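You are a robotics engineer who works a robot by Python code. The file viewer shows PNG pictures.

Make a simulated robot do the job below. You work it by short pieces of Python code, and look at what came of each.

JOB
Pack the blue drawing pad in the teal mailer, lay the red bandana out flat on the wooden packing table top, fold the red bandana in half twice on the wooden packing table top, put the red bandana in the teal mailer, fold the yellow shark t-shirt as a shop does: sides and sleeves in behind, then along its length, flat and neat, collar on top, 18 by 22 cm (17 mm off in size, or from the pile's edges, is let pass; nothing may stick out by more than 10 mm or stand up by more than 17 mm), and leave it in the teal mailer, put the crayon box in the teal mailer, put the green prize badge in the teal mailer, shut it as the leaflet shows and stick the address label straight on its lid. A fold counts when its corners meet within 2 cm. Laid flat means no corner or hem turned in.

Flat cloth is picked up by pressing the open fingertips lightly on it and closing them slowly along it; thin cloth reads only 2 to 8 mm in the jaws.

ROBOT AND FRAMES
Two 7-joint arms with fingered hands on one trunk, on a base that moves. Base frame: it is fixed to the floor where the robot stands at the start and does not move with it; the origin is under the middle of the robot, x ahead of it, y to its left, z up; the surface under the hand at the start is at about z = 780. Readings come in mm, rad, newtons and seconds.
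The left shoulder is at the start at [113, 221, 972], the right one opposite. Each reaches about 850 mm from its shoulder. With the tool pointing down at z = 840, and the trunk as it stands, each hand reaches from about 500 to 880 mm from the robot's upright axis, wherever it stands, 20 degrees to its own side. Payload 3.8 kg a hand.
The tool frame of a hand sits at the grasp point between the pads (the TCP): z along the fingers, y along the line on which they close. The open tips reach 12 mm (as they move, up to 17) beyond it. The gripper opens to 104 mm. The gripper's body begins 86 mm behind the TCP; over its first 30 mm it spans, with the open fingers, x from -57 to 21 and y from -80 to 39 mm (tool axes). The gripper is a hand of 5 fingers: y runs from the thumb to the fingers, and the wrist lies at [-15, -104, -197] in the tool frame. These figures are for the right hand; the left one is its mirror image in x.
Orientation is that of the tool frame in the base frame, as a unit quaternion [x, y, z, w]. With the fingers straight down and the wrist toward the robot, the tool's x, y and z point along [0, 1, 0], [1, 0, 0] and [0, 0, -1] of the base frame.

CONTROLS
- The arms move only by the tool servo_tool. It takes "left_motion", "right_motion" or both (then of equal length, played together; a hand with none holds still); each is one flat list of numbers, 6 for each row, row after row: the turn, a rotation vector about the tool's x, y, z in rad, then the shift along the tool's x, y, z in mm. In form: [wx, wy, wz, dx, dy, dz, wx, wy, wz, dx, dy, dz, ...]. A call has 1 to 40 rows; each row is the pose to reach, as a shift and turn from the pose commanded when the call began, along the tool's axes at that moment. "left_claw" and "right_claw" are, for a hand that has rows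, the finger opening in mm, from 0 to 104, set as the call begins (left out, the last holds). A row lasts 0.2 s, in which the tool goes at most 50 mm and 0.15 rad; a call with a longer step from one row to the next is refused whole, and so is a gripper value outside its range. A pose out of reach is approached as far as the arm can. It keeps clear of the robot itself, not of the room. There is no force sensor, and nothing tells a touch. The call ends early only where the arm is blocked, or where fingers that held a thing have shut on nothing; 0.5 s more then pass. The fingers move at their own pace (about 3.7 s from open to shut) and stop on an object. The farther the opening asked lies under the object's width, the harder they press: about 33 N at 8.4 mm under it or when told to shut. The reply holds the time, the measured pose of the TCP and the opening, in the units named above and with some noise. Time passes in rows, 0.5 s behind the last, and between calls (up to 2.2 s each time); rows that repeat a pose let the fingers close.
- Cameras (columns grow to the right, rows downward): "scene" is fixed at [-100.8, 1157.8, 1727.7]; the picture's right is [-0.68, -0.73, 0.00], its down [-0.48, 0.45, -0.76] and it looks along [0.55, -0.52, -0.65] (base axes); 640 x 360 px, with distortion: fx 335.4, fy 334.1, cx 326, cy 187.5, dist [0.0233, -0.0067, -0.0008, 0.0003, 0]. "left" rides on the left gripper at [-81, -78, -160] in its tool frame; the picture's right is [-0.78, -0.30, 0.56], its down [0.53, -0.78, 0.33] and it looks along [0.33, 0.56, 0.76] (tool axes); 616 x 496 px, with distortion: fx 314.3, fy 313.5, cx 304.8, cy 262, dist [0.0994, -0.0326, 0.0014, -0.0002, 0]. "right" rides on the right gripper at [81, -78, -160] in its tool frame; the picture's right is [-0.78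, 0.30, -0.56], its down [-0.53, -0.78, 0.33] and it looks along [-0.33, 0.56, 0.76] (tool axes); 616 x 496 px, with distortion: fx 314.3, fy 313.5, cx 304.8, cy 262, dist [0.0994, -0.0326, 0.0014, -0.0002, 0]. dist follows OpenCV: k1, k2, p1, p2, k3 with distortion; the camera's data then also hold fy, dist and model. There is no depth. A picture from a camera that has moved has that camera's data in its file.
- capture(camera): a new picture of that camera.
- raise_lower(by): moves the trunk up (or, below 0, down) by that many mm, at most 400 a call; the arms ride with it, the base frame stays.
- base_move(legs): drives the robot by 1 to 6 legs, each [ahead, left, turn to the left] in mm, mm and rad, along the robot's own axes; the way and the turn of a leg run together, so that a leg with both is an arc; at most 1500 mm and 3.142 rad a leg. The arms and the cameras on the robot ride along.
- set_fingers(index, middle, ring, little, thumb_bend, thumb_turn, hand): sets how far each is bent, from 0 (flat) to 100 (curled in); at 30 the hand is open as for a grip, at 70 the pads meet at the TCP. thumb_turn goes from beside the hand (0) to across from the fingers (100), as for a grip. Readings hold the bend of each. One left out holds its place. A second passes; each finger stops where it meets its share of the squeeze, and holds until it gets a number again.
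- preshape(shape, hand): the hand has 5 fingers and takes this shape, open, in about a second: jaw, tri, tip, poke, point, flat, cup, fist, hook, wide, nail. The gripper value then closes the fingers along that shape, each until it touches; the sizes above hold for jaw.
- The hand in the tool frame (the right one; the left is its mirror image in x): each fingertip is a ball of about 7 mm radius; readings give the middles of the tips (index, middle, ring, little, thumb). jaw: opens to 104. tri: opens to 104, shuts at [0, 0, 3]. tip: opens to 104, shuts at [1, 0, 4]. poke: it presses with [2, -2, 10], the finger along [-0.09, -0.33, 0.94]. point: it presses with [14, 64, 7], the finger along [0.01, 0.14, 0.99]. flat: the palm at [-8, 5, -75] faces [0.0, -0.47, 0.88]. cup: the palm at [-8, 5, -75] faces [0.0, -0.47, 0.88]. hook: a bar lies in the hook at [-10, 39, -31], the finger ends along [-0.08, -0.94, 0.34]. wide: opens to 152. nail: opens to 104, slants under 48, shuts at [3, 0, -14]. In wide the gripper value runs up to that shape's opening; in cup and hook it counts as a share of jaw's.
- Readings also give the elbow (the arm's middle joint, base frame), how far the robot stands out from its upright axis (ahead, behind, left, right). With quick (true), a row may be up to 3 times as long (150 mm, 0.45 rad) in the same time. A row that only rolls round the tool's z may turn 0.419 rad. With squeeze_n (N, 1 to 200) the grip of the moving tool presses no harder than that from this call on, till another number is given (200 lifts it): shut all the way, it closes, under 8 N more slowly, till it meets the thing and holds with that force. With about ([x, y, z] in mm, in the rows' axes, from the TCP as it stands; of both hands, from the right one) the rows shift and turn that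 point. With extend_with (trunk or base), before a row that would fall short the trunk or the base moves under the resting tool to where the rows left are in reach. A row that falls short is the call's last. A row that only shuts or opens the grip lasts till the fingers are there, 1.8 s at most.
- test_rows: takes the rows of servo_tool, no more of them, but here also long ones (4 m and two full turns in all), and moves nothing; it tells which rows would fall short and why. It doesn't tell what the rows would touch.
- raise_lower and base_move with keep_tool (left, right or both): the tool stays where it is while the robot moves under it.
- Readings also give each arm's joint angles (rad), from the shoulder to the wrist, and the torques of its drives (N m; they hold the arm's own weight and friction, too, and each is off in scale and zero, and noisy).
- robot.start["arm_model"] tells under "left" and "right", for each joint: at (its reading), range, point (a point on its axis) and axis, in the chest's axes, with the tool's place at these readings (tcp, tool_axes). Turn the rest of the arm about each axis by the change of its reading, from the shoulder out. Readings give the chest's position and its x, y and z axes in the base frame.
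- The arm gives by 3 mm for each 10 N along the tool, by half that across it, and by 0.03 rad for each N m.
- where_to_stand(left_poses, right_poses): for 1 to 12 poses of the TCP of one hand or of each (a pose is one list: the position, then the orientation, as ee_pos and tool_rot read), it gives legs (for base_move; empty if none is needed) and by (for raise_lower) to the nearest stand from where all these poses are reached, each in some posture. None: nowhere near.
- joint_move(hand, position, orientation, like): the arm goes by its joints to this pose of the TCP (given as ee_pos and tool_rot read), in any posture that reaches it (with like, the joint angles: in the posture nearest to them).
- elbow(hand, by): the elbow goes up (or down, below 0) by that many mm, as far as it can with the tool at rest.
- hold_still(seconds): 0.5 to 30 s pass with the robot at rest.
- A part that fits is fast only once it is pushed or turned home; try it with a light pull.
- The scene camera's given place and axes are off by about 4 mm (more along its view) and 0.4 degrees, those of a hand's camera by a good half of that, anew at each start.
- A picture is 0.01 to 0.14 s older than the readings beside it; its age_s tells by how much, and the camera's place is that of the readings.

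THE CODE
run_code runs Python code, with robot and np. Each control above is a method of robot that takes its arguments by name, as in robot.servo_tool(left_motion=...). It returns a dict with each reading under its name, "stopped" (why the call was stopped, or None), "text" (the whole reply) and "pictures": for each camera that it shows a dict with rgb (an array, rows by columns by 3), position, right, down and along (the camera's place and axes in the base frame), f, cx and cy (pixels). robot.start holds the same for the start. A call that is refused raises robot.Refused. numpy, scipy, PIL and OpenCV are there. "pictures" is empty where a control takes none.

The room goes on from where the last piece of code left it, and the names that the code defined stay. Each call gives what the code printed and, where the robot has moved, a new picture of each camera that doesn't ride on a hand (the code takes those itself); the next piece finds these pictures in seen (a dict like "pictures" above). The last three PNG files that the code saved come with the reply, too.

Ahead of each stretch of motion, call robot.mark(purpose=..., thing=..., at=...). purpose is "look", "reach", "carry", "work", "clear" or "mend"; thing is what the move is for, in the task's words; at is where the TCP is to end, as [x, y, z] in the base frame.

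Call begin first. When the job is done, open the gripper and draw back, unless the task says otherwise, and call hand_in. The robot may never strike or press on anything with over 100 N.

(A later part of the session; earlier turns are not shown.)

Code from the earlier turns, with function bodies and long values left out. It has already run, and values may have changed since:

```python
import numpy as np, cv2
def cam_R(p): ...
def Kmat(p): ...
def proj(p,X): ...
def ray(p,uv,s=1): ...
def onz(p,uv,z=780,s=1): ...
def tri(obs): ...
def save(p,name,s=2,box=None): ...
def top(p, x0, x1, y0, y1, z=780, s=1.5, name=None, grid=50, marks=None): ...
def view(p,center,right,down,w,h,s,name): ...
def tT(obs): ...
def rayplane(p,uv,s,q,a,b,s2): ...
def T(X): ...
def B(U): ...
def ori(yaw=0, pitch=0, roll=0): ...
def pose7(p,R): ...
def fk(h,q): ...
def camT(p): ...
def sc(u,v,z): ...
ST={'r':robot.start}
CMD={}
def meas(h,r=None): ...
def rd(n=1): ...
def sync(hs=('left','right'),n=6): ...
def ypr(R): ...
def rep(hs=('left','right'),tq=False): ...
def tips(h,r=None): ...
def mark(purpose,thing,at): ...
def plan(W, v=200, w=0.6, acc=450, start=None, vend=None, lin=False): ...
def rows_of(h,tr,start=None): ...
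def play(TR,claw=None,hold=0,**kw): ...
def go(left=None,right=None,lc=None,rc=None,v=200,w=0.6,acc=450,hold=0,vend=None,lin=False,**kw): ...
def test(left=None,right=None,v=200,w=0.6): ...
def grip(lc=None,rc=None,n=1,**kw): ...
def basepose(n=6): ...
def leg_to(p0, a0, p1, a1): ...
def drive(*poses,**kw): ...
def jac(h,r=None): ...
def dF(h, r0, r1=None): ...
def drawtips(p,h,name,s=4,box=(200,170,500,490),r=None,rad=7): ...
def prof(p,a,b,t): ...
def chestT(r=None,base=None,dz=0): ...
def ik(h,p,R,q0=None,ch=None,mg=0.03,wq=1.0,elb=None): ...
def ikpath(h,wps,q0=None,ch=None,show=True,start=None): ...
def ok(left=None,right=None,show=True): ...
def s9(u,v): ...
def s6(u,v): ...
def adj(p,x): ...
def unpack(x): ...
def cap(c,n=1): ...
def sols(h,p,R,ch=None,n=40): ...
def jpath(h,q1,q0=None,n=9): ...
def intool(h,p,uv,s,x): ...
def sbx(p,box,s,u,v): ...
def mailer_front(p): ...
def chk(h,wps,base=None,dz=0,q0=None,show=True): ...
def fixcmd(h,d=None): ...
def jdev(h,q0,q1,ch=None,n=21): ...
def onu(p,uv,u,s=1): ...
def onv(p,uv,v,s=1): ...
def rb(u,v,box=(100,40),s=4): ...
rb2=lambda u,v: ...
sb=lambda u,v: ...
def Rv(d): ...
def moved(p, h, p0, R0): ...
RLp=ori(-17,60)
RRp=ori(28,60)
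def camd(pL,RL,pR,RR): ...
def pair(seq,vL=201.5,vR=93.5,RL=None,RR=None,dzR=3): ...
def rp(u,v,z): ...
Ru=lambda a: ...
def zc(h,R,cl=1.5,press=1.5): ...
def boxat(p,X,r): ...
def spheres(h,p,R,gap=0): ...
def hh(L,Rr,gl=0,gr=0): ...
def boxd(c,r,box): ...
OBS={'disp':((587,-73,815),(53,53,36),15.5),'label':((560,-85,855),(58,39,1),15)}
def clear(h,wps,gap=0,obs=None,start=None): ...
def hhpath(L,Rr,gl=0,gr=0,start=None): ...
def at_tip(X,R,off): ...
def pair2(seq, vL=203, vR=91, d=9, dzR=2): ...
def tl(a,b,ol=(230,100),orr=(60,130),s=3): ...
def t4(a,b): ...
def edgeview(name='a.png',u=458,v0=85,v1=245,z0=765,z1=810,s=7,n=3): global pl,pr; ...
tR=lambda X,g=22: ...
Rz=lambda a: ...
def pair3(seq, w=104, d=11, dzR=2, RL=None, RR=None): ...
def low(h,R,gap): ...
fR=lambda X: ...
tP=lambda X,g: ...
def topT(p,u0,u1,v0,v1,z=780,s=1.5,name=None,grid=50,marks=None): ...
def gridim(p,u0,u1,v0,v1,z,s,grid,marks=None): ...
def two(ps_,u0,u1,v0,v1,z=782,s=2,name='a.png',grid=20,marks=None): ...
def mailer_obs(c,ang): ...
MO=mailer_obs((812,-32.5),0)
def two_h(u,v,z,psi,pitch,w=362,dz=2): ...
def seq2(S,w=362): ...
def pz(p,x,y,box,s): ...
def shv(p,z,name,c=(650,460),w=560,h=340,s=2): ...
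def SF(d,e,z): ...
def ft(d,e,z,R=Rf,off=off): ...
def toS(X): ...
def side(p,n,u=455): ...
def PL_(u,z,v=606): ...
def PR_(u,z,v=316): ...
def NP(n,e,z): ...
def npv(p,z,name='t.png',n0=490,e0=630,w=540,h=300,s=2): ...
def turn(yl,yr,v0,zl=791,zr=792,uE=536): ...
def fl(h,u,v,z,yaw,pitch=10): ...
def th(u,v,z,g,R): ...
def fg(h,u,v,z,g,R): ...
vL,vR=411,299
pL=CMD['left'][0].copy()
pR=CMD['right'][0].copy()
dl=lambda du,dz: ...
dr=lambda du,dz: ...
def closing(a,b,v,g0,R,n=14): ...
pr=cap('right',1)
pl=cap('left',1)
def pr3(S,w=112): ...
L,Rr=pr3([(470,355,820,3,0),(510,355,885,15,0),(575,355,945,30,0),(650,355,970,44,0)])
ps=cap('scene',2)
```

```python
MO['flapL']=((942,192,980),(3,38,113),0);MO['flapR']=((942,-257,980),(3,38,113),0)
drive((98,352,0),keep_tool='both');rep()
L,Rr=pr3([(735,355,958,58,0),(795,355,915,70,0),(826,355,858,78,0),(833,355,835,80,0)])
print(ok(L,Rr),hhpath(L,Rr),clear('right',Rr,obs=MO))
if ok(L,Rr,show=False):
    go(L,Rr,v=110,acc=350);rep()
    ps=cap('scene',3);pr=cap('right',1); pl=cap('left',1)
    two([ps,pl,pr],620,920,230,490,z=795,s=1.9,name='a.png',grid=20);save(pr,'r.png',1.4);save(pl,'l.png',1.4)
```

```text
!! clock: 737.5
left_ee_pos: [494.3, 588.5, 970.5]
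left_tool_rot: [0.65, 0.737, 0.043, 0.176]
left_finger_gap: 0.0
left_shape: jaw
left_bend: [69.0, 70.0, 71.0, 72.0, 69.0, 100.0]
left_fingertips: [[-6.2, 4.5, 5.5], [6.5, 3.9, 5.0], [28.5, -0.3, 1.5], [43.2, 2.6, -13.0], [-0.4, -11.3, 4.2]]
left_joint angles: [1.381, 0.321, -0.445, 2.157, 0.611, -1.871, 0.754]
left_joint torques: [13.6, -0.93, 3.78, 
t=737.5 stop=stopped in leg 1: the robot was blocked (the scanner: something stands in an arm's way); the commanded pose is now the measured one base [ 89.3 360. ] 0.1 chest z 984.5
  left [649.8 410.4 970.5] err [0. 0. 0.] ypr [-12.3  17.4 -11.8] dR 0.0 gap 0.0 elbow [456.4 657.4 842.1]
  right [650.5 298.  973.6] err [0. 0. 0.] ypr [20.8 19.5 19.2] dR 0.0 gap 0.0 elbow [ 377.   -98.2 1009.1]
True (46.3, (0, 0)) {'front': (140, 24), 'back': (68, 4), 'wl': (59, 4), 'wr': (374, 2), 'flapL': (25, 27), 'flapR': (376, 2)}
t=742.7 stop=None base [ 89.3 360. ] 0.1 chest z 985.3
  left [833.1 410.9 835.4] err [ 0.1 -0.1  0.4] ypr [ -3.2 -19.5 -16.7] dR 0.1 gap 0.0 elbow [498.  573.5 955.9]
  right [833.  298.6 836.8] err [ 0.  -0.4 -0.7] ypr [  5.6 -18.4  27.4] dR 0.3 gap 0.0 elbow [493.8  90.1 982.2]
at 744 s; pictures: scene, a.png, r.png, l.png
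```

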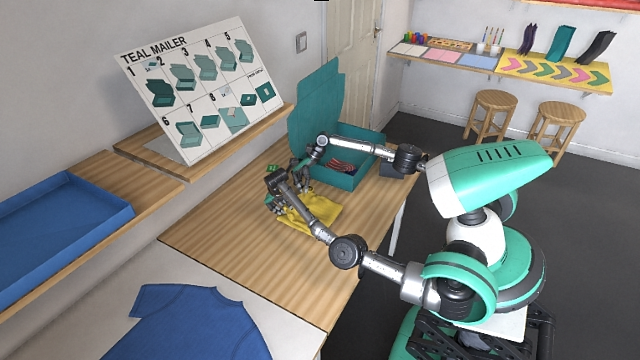

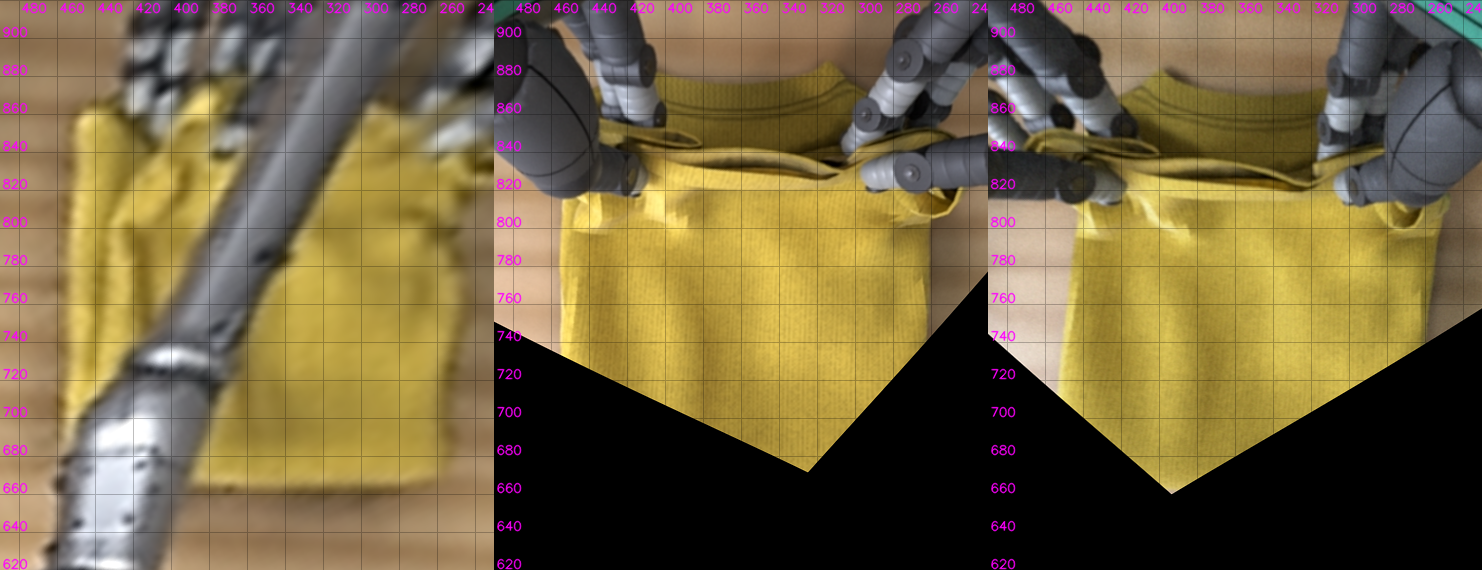

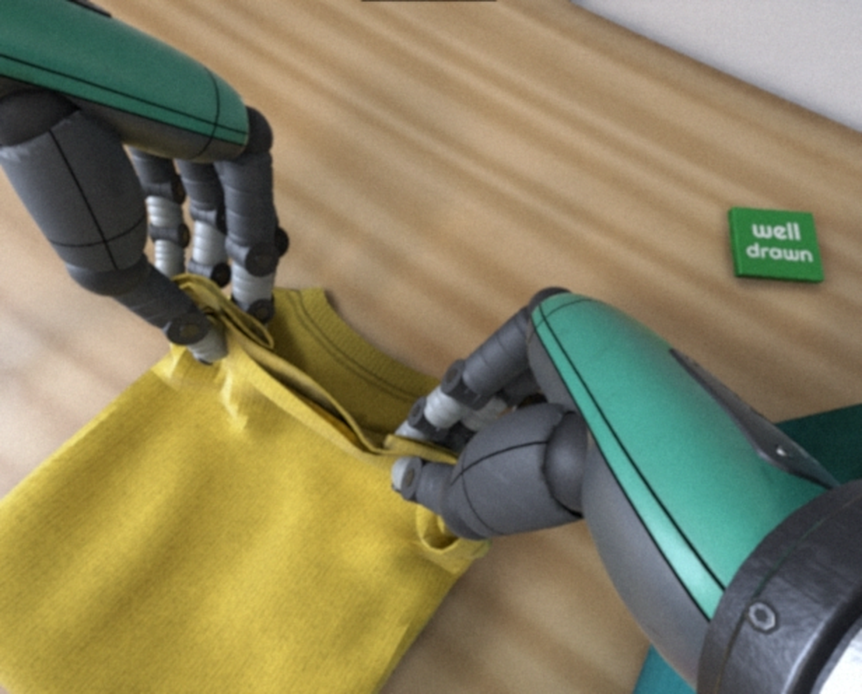

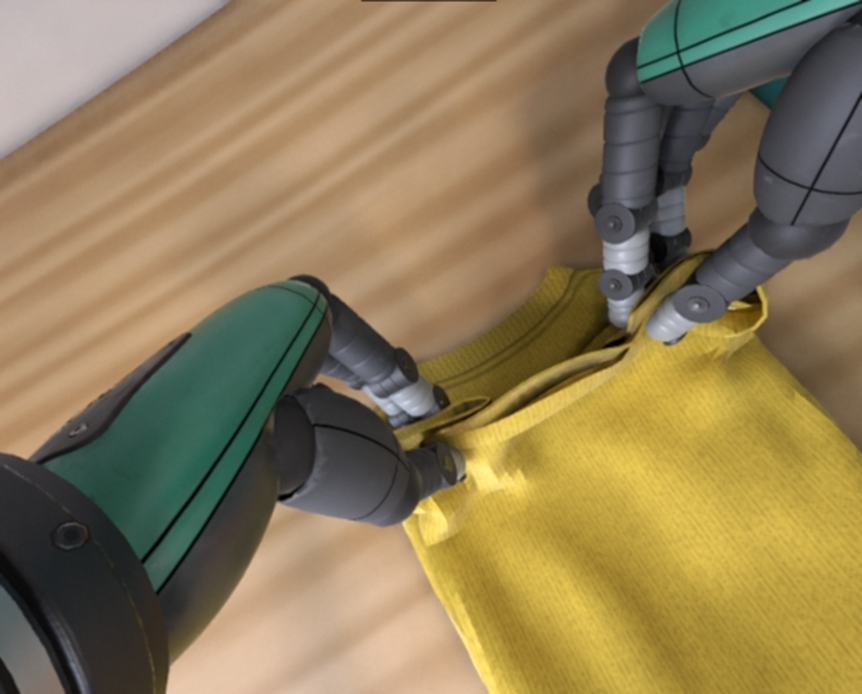

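```python
L,Rr=pr3([(839,355,822,80,0)])
L2,R2=pr3([(850,355,822,76,0),(864,355,826,68,0),(866,355,845,62,0),(845,355,880,55,0)])
print(ok(L+L2,Rr+R2),clear('right',Rr+R2,gap=26,obs=MO))
if ok(L+L2,Rr+R2,show=False):
    go(L,Rr,v=50)
    mark('clear','yellow shark t-shirt',L2[-1][0])
    grip(lc=20,rc=20,n=1)
    go(L2,R2,lc=28,rc=28,v=70);rep()
    ps=cap('scene',3);pr=cap('right',2); pl=cap('left',2)
    two([ps,pl,pr],620,920,230,490,z=800,s=1.9,name='a.png',grid=20);save(pr,'r.png',1.6);save(pl,'l.png',1.6)
```

```text
True {'front': (136, 2), 'back': (60, 4), 'wl': (53, 6), 'wr': (368, 2), 'flapL': (6, 27), 'flapR': (374, 2)}
t=751.2 stop=None base [ 89.3 360. ] 0.1 chest z 984.4
  left [844.7 410.9 880. ] err [-0.3 -0.1 -0. ] ypr [ -9.6   6.  -13.7] dR 0.4 gap 28.4 elbow [483.6 637.1 899.1]
  right [844.4 299.1 882.2] err [-0.6  0.1 -0.3] ypr [16.8  8.4 22.7] dR 0.1 gap 28.0 elbow [468.7   8.  983. ]
at 751 s; pictures: scene, a.png, r.png, l.png
```

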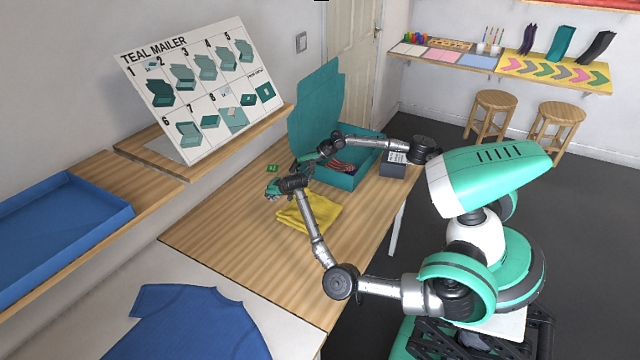

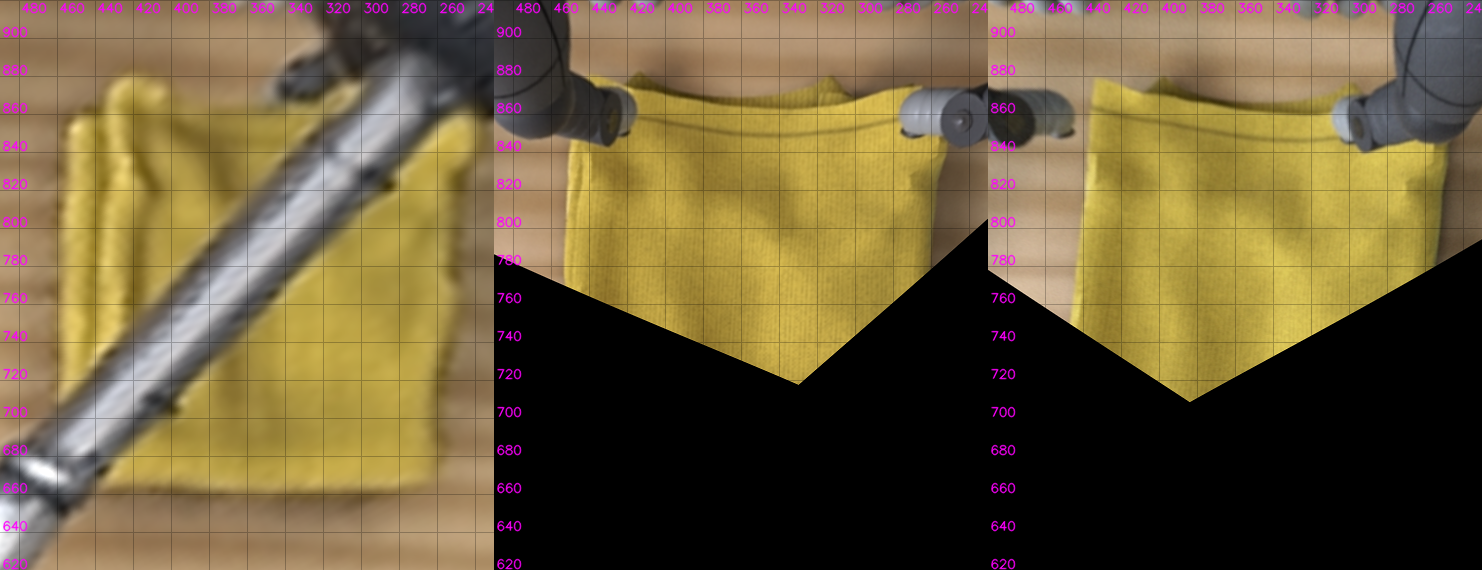

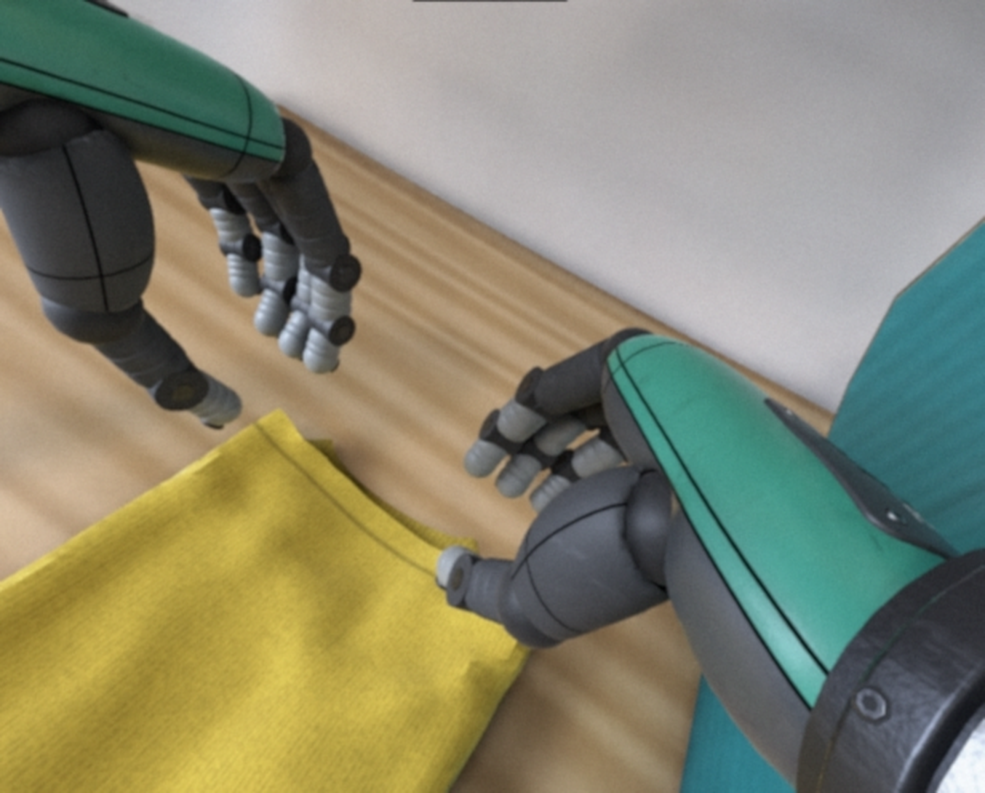

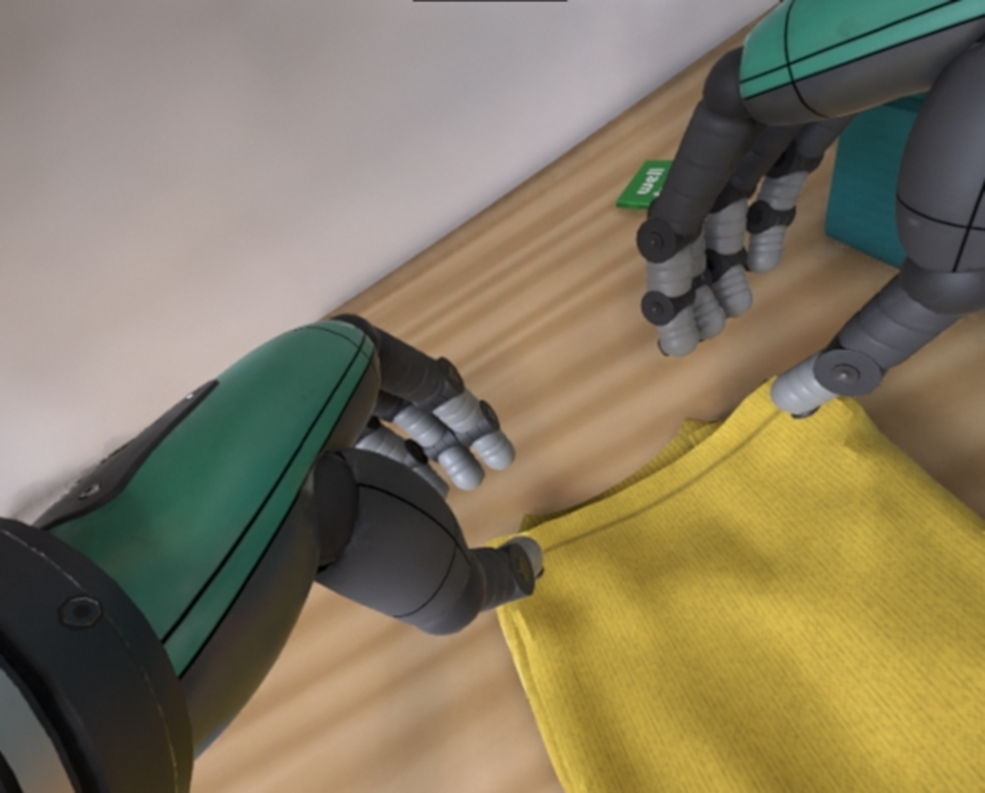

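```python
def pat(u,z,vl=419,vr=289,p=20): return fl('left',u,vl,z,-17,p),fl('right',u,vr,z+3.5,17,p)
a,b=pat(872,905)
mark('work','yellow shark t-shirt',pat(872,794)[0][0])
print(a[0],b[0],ok([a],[b]),clear('right',[b],gap=28,obs=MO))
go([a],[b],v=130)
for h in ('left','right'):
    ST['r']=robot.preshape(shape='flat',hand=h)
rep()
ps=cap('scene',3);pr=cap('right',2); pl=cap('left',2)
two([ps,pl,pr],620,920,230,490,z=800,s=1.9,name='a.png',grid=20);save(pr,'r.png',1.6);save(pl,'l.png',1.6)
P=[pat(872,794),pat(840,830),pat(805,794),pat(770,830),pat(735,794)]
print(ok([x[0] for x in P],[x[1] for x in P]),clear('right',[x[1] for x in P],gap=0,obs={**MO,**OBS}))
for h,i in (('left',0),('right',1)): chk(h,[x[i] for x in P])
```

```text
[779.6 435.7 851.2] [779.6 272.3 854.7] True {'front': (90, 8), 'back': (86, 27), 'wl': (75, 24), 'wr': (383, 2), 'flapL': (47, 26), 'flapR': (410, 2)}
t=754.6 stop=None base [ 89.3 360. ] 0.1 chest z 985.7
  left [780.  435.5 851. ] err [ 0.4 -0.3 -0.2] ypr [-16.7  20.   -0.1] dR 0.3 gap 0.0 elbow [431.9 711.5 842.1]
  right [779.8 272.8 854.5] err [ 0.1  0.6 -0.2] ypr [17.2 19.9  0.4] dR 0.5 gap 96.0 elbow [427.9 -53.7 988. ]
True {'front': (30, 7), 'back': (148, 26), 'wl': (30, 7), 'wr': (376, 2), 'flapL': (127, 26), 'flapR': (458, 4), 'disp': (178, 2), 'label': (201, 2)}
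left None [0.0, 0.0, 0.0, 0.0, 0.0] [0.89, 0.79, -0.78, 2.31, 0.28, -1.22, 0.83] [332.1 770.7 790.8]
right None [0.0, 0.0, 0.0, 0.0, 0.0] [1.75, 1.02, -1.64, 2.32, 0.37, -1.05, 1.34] [378.  -98.  933.8]
at 755 s; pictures: scene, a.png, r.png, l.png
```

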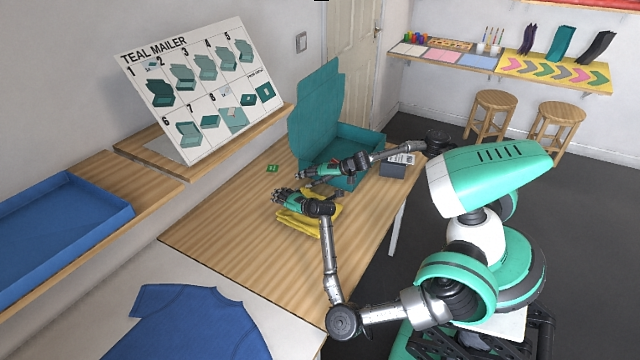

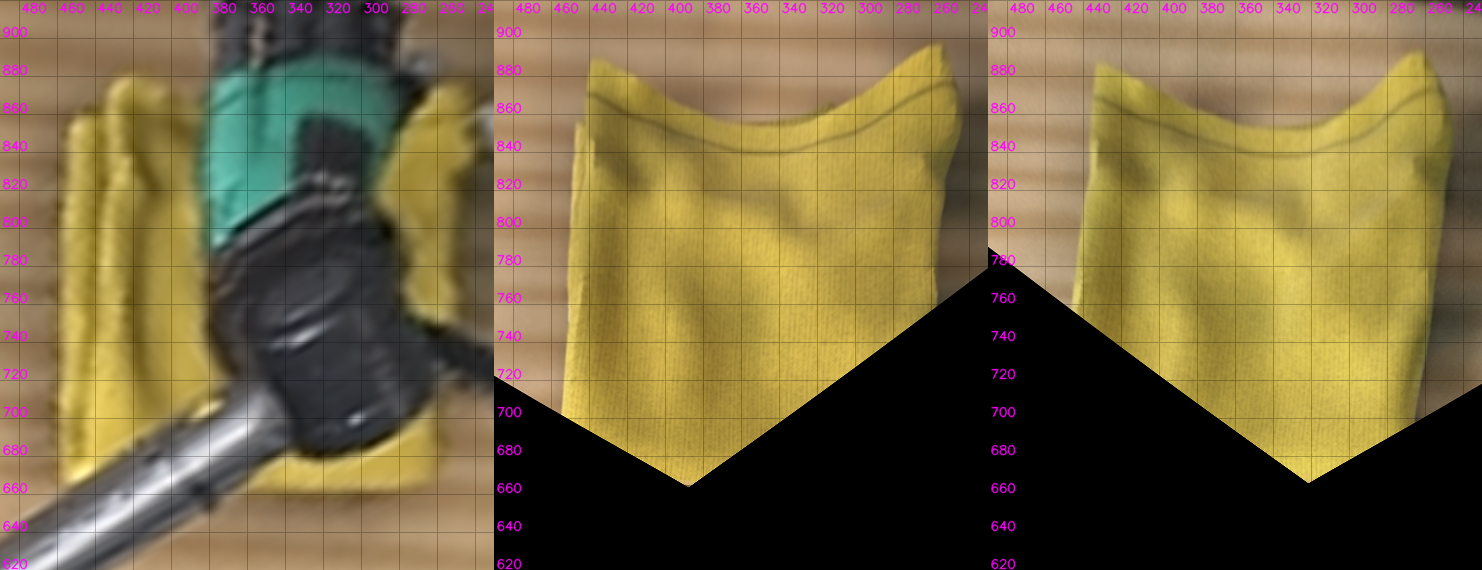

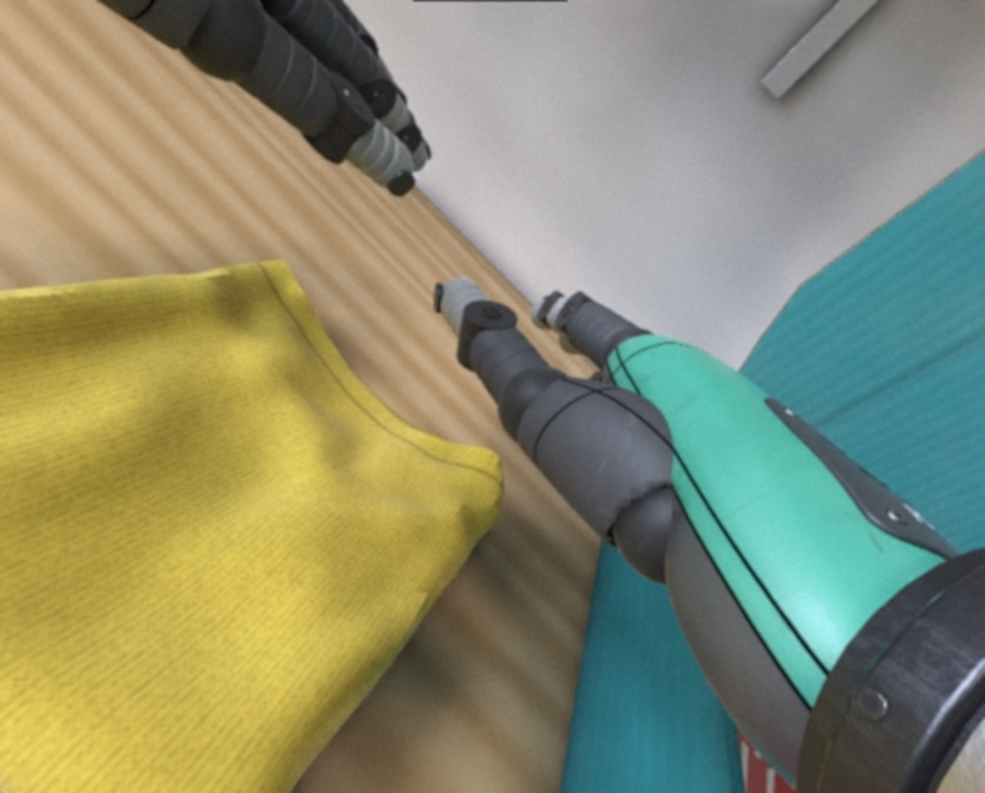

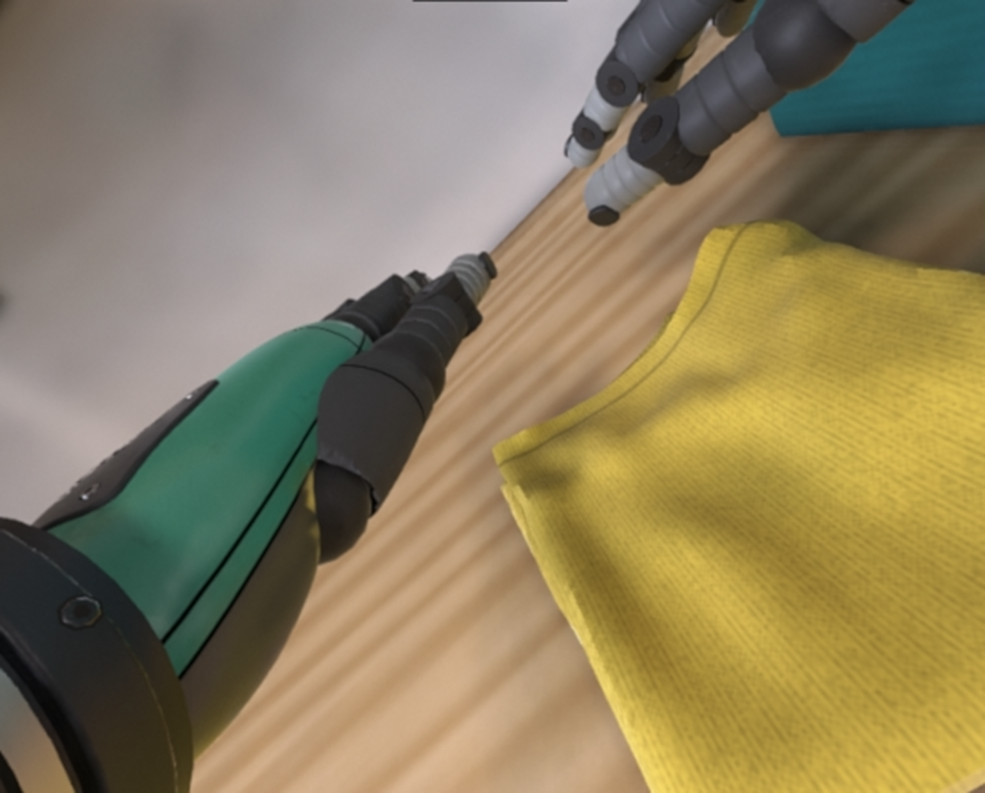

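```python
ST['r']=robot.elbow(hand='left',by=120);rep()
a,b=pat(872,835)
go([a],[b],v=120);rep()
if meas('left') and T(np.array(ST['r']['left_elbow']))[2]>860:
    a,b=pat(872,793)
    go([a],[b],v=70);rep()
    print(np.round(tips('left')).tolist(),np.round(tips('right')).tolist())
    pr=cap('right',1); pl=cap('left',1);save(pr,'r.png',1.3);save(pl,'l.png',1.3)
```

```text
t=756.1 stop=None base [ 89.2 360. ] 0.1 chest z 985.5
  left [779.9 436.3 851.3] err [0.2 0.5 0.1] ypr [-17.   19.9  -0.1] dR 0.2 gap 0.0 elbow [432.2 762.7 966.2]
  right [779.4 272.8 854.3] err [-0.2  0.6 -0.4] ypr [17.2 19.9  0.4] dR 0.5 gap 0.0 elbow [427.9 -53.5 987. ]
t=757.6 stop=None base [ 89.3 360. ] 0.1 chest z 985.2
  left [780.3 436.2 781.2] err [0.6 0.5 0. ] ypr [-17.1  19.9   0.1] dR 0.2 gap 0.0 elbow [429.5 763.8 938.1]
  right [779.5 272.9 783.8] err [-0.2  0.7 -0.9] ypr [17.2 20.   0.3] dR 0.4 gap 0.0 elbow [428.  -53.6 960. ]
t=758.9 stop=None base [ 89.3 360. ] 0.1 chest z 985.3
  left [780.1 435.4 739.8] err [ 0.5 -0.3  0.6] ypr [-17.1  19.9   0.1] dR 0.2 gap 0.0 elbow [428.2 759.8 917.1]
  right [779.1 272.1 743. ] err [-0.5 -0.2  0.3] ypr [17.  20.   0.2] dR 0.2 gap 0.0 elbow [428.5 -51.7 939.1]
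[[855.0, 400.0, 795.0], [872.0, 419.0, 795.0], [869.0, 442.0, 795.0], [852.0, 470.0, 799.0], [804.0, 385.0, 804.0]] [[854.0, 307.0, 798.0], [872.0, 289.0, 799.0], [869.0, 265.0, 799.0], [852.0, 236.0, 803.0], [802.0, 322.0, 807.0]]
at 759 s; pictures: scene, r.png, l.png
```

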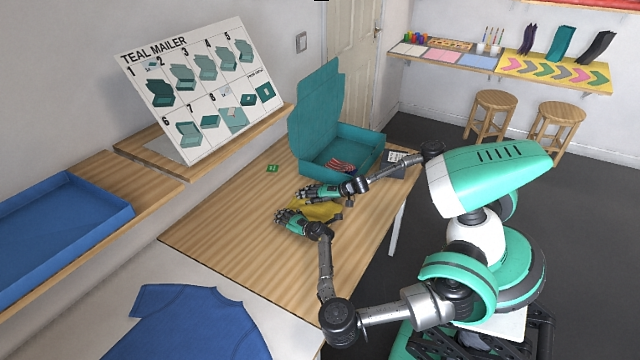

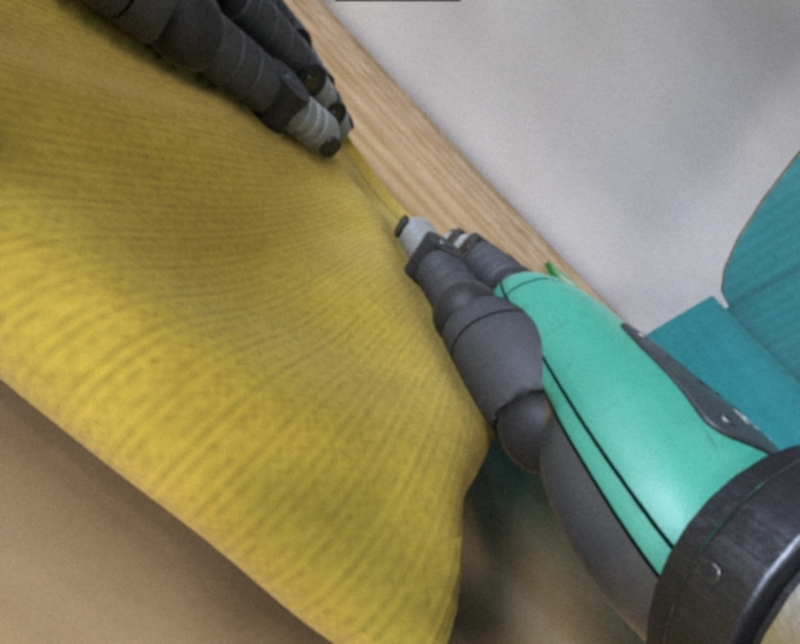

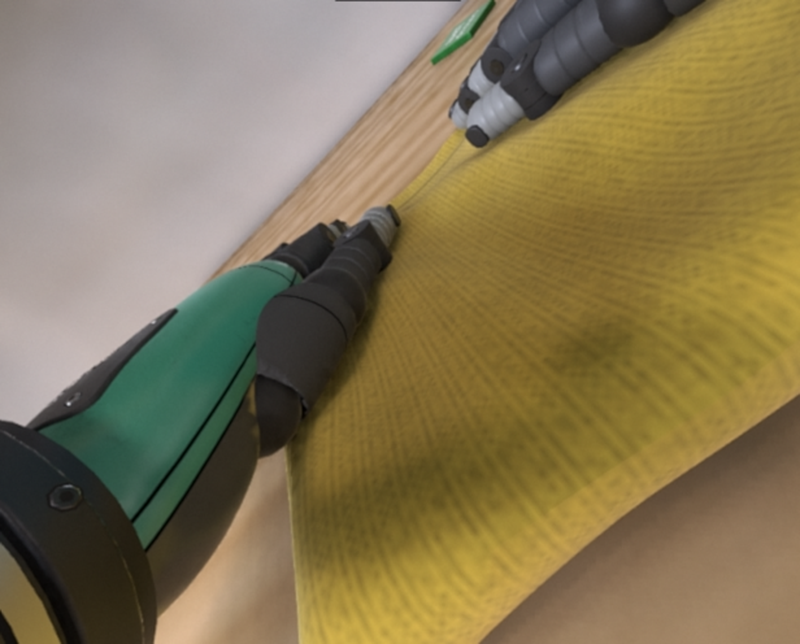

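```python
a,b=pat(872,790.5);go([a],[b],v=30);rep()
P=[pat(868,822),pat(820,842),pat(775,825)]
go([x[0] for x in P],[x[1] for x in P],v=130)
pr=cap('right',1); pl=cap('left',1);save(pr,'r.png',1.3);save(pl,'l.png',1.3)
a,b=pat(772,791);go([a],[b],v=70);rep()
ps=cap('scene',3);topT(ps,620,920,230,490,z=800,s=2.5,name='a.png',grid=20)
```

```text
t=759.6 stop=None base [ 89.3 360. ] 0.1 chest z 985.2
  left [780.3 435.6 737.3] err [ 0.6 -0.1  0.6] ypr [-17.1  19.9   0.1] dR 0.2 gap 0.0 elbow [428.4 759.8 915.9]
  right [779.3 272.8 740.1] err [-0.3  0.5 -0.1] ypr [17.  20.1  0.3] dR 0.3 gap 0.0 elbow [428.8 -50.8 937. ]
t=762.9 stop=None base [ 89.3 360. ] 0.1 chest z 984.9
  left [679.9 436.1 738.4] err [0.2 0.4 1.2] ypr [-17.1  20.4  -0.1] dR 0.4 gap 0.0 elbow [390.3 798.2 914.9]
  right [679.6 272.3 741.9] err [ 0.  -0.   1.2] ypr [17.1 20.5  0.2] dR 0.5 gap 96.0 elbow [390.3 -89.  938.2]
at 764 s; pictures: scene, r.png, l.png, a.png
```

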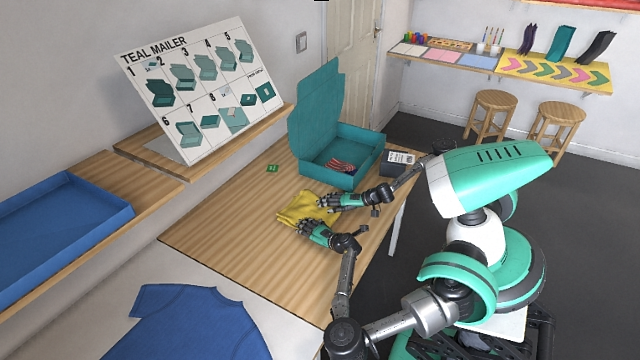

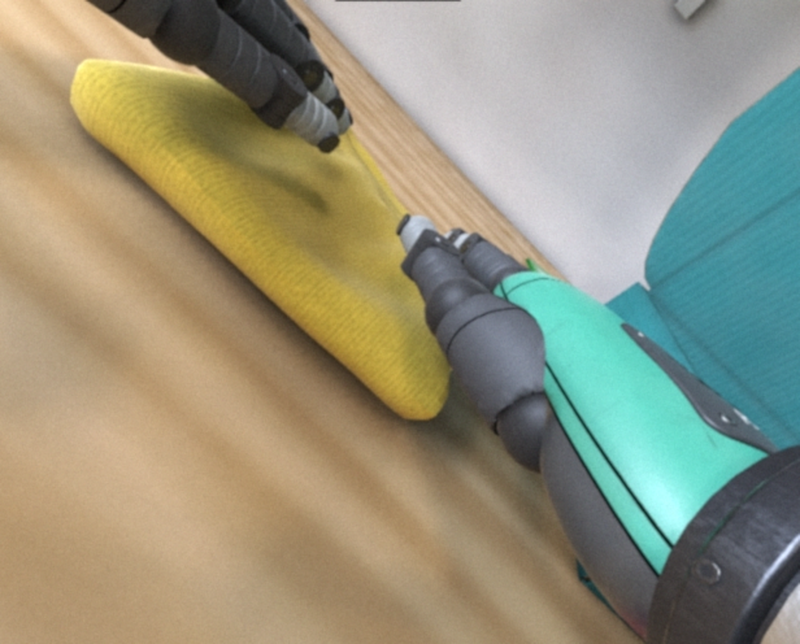

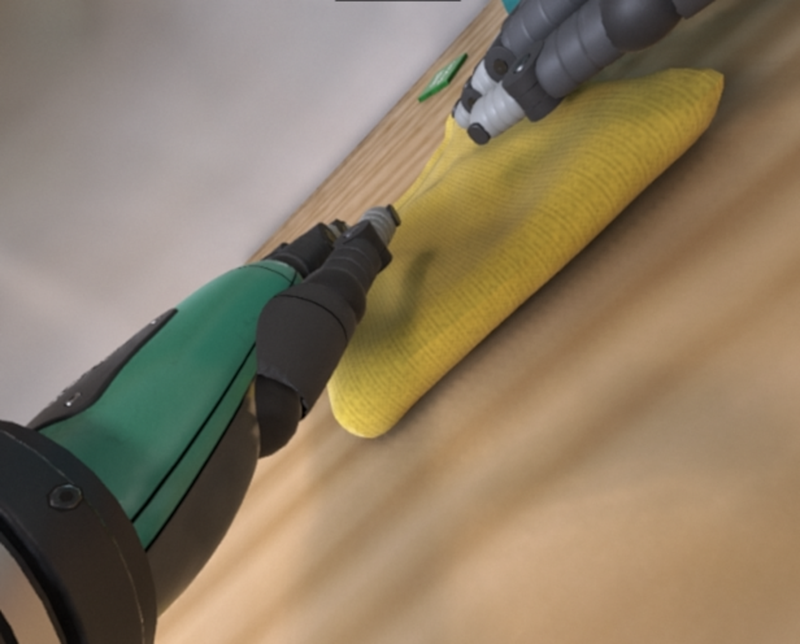

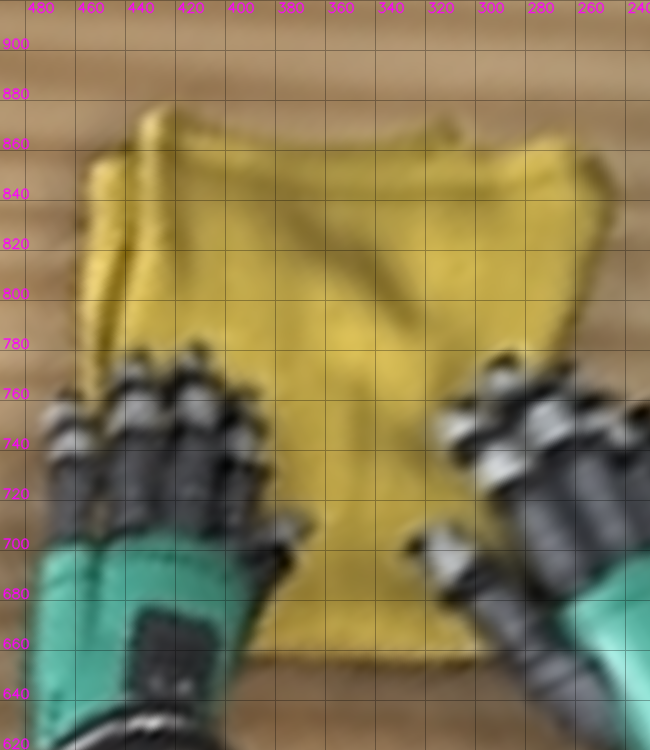

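```python
a,b=pat(772,791.5,p=11)
mark('work','yellow shark t-shirt',a[0]-[214,0,0])
go([a],[b],v=60);rep()
bp=basepose();print(bp)
drive((89.3-214,360,0.1));rep()
print(np.round(tips('left')).tolist(),np.round(tips('right')).tolist())
ps=cap('scene',3);topT(ps,410,710,230,490,z=800,s=2.5,name='a.png',grid=20)
pr=cap('right',1); pl=cap('left',1);save(pr,'r.png',1.3);save(pl,'l.png',1.3)
```

```text
t=764.9 stop=None base [ 89.3 360. ] 0.1 chest z 985.6
  left [673.6 438.1 753.7] err [0.9 0.3 0.8] ypr [-16.8  11.7   0.2] dR 0.8 gap 0.0 elbow [402.5 791.1 937.2]
  right [672.  270.4 757.7] err [-0.7  0.2  1.3] ypr [17.2 11.3 -0.1] dR 0.4 gap 0.0 elbow [401.1 -81.8 958. ]
(array([ 89.3, 360. ]), np.float64(0.001076722397003682))
t=773.3 stop=None base [-121.6  360.4] -0.1 chest z 985.9
  left [461.3 438.2 754.1] err [0. 0. 0.] ypr [-16.8  11.6   0.3] dR 0.0 gap 0.0 elbow [190.8 791.7 937. ]
  right [460.  270.5 758. ] err [0. 0. 0.] ypr [17.2 11.4 -0. ] dR 0.0 gap 96.0 elbow [188.  -82.2 958. ]
[[544.0, 400.0, 798.0], [560.0, 419.0, 794.0], [557.0, 442.0, 797.0], [540.0, 471.0, 804.0], [494.0, 386.0, 811.0]] [[542.0, 309.0, 801.0], [559.0, 289.0, 797.0], [557.0, 266.0, 801.0], [541.0, 238.0, 809.0], [491.0, 323.0, 815.0]]
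at 773 s; pictures: scene, a.png, r.png, l.png
```

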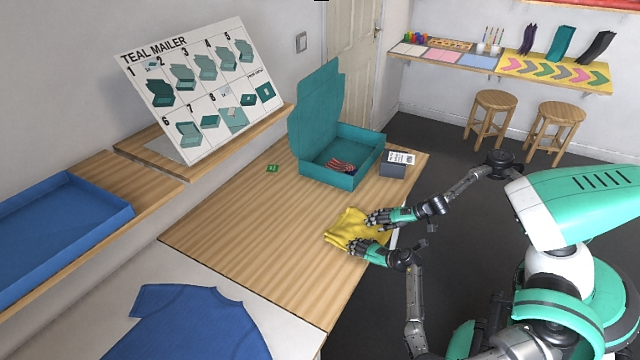

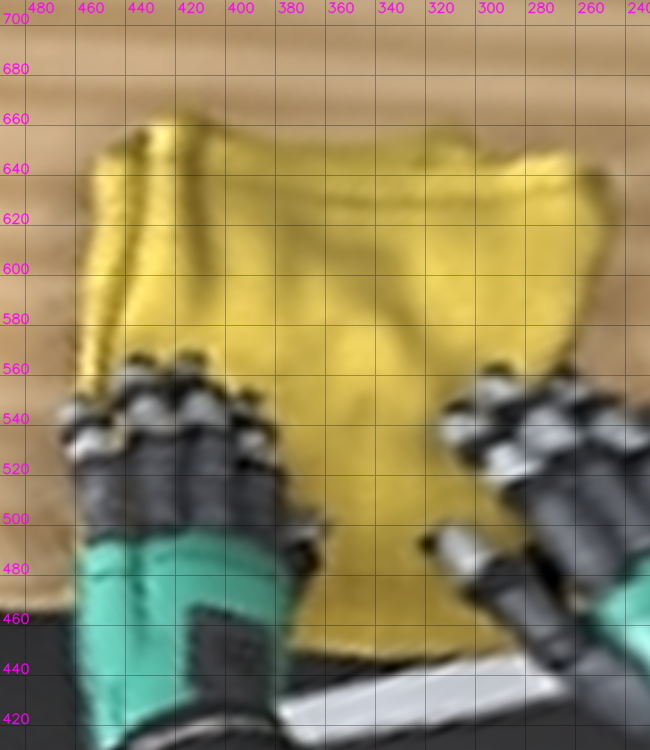

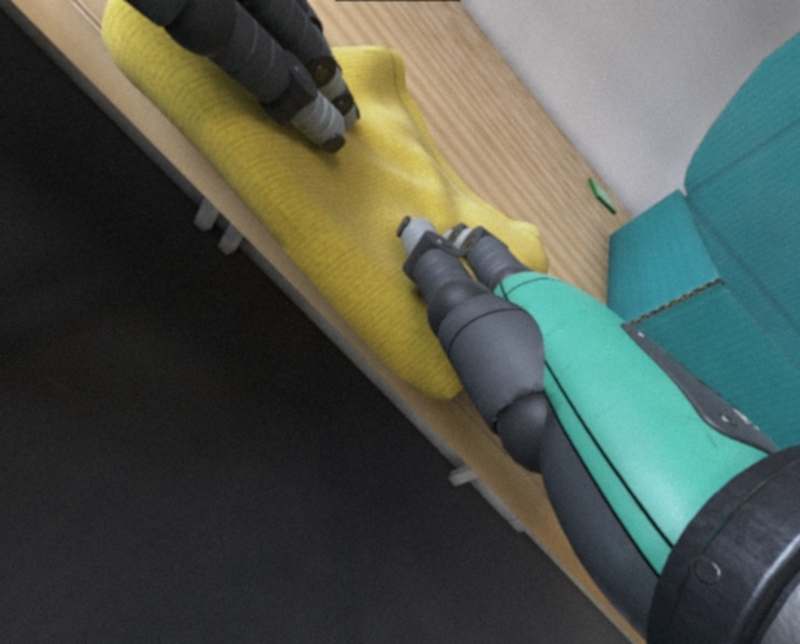

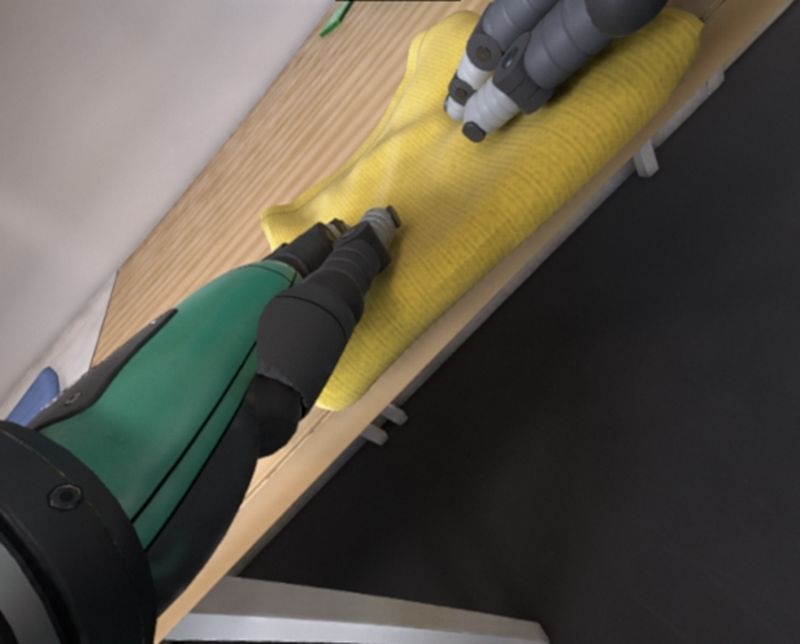

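```python
pL,RL_=CMD['left'];pR,RR_=CMD['right']
go([(pL+[-10,0,0],RL_)],[(pR+[-10,0,0],RR_)],v=40)
mark('clear','yellow shark t-shirt',pL+[-20,0,100])
L=[(pL+[-10,0,30],RL_),(pL+[-15,15,100],ori(-20,22))];Rr=[(pR+[-10,0,30],RR_),(pR+[-15,5,100],ori(10,22))]
print(ok(L,Rr))
go(L,Rr,v=130)
for h in ('left','right'):
    ST['r']=robot.preshape(shape='jaw',hand=h)
rep()
ps=cap('scene',4);pr=cap('right',2); pl=cap('left',2)
two([ps,pl,pr],410,710,230,490,z=800,s=1.9,name='a.png',grid=20);save(pr,'r.png',1.5);save(pl,'l.png',1.5)
```

```text
True
t=778.1 stop=None base [-121.5  360.4] -0.1 chest z 985.4
  left [446.6 453.2 853.8] err [ 0.4 -0.  -0.3] ypr [-20.1  22.   -0. ] dR 0.1 gap 97.7 elbow [153.5 823.2 962.8]
  right [445.7 275.7 857.6] err [ 0.7  0.2 -0.4] ypr [10.2 22.   0.2] dR 0.2 gap 99.4 elbow [186.  -84.6 983.9]
at 780 s; pictures: scene, a.png, r.png, l.png
```

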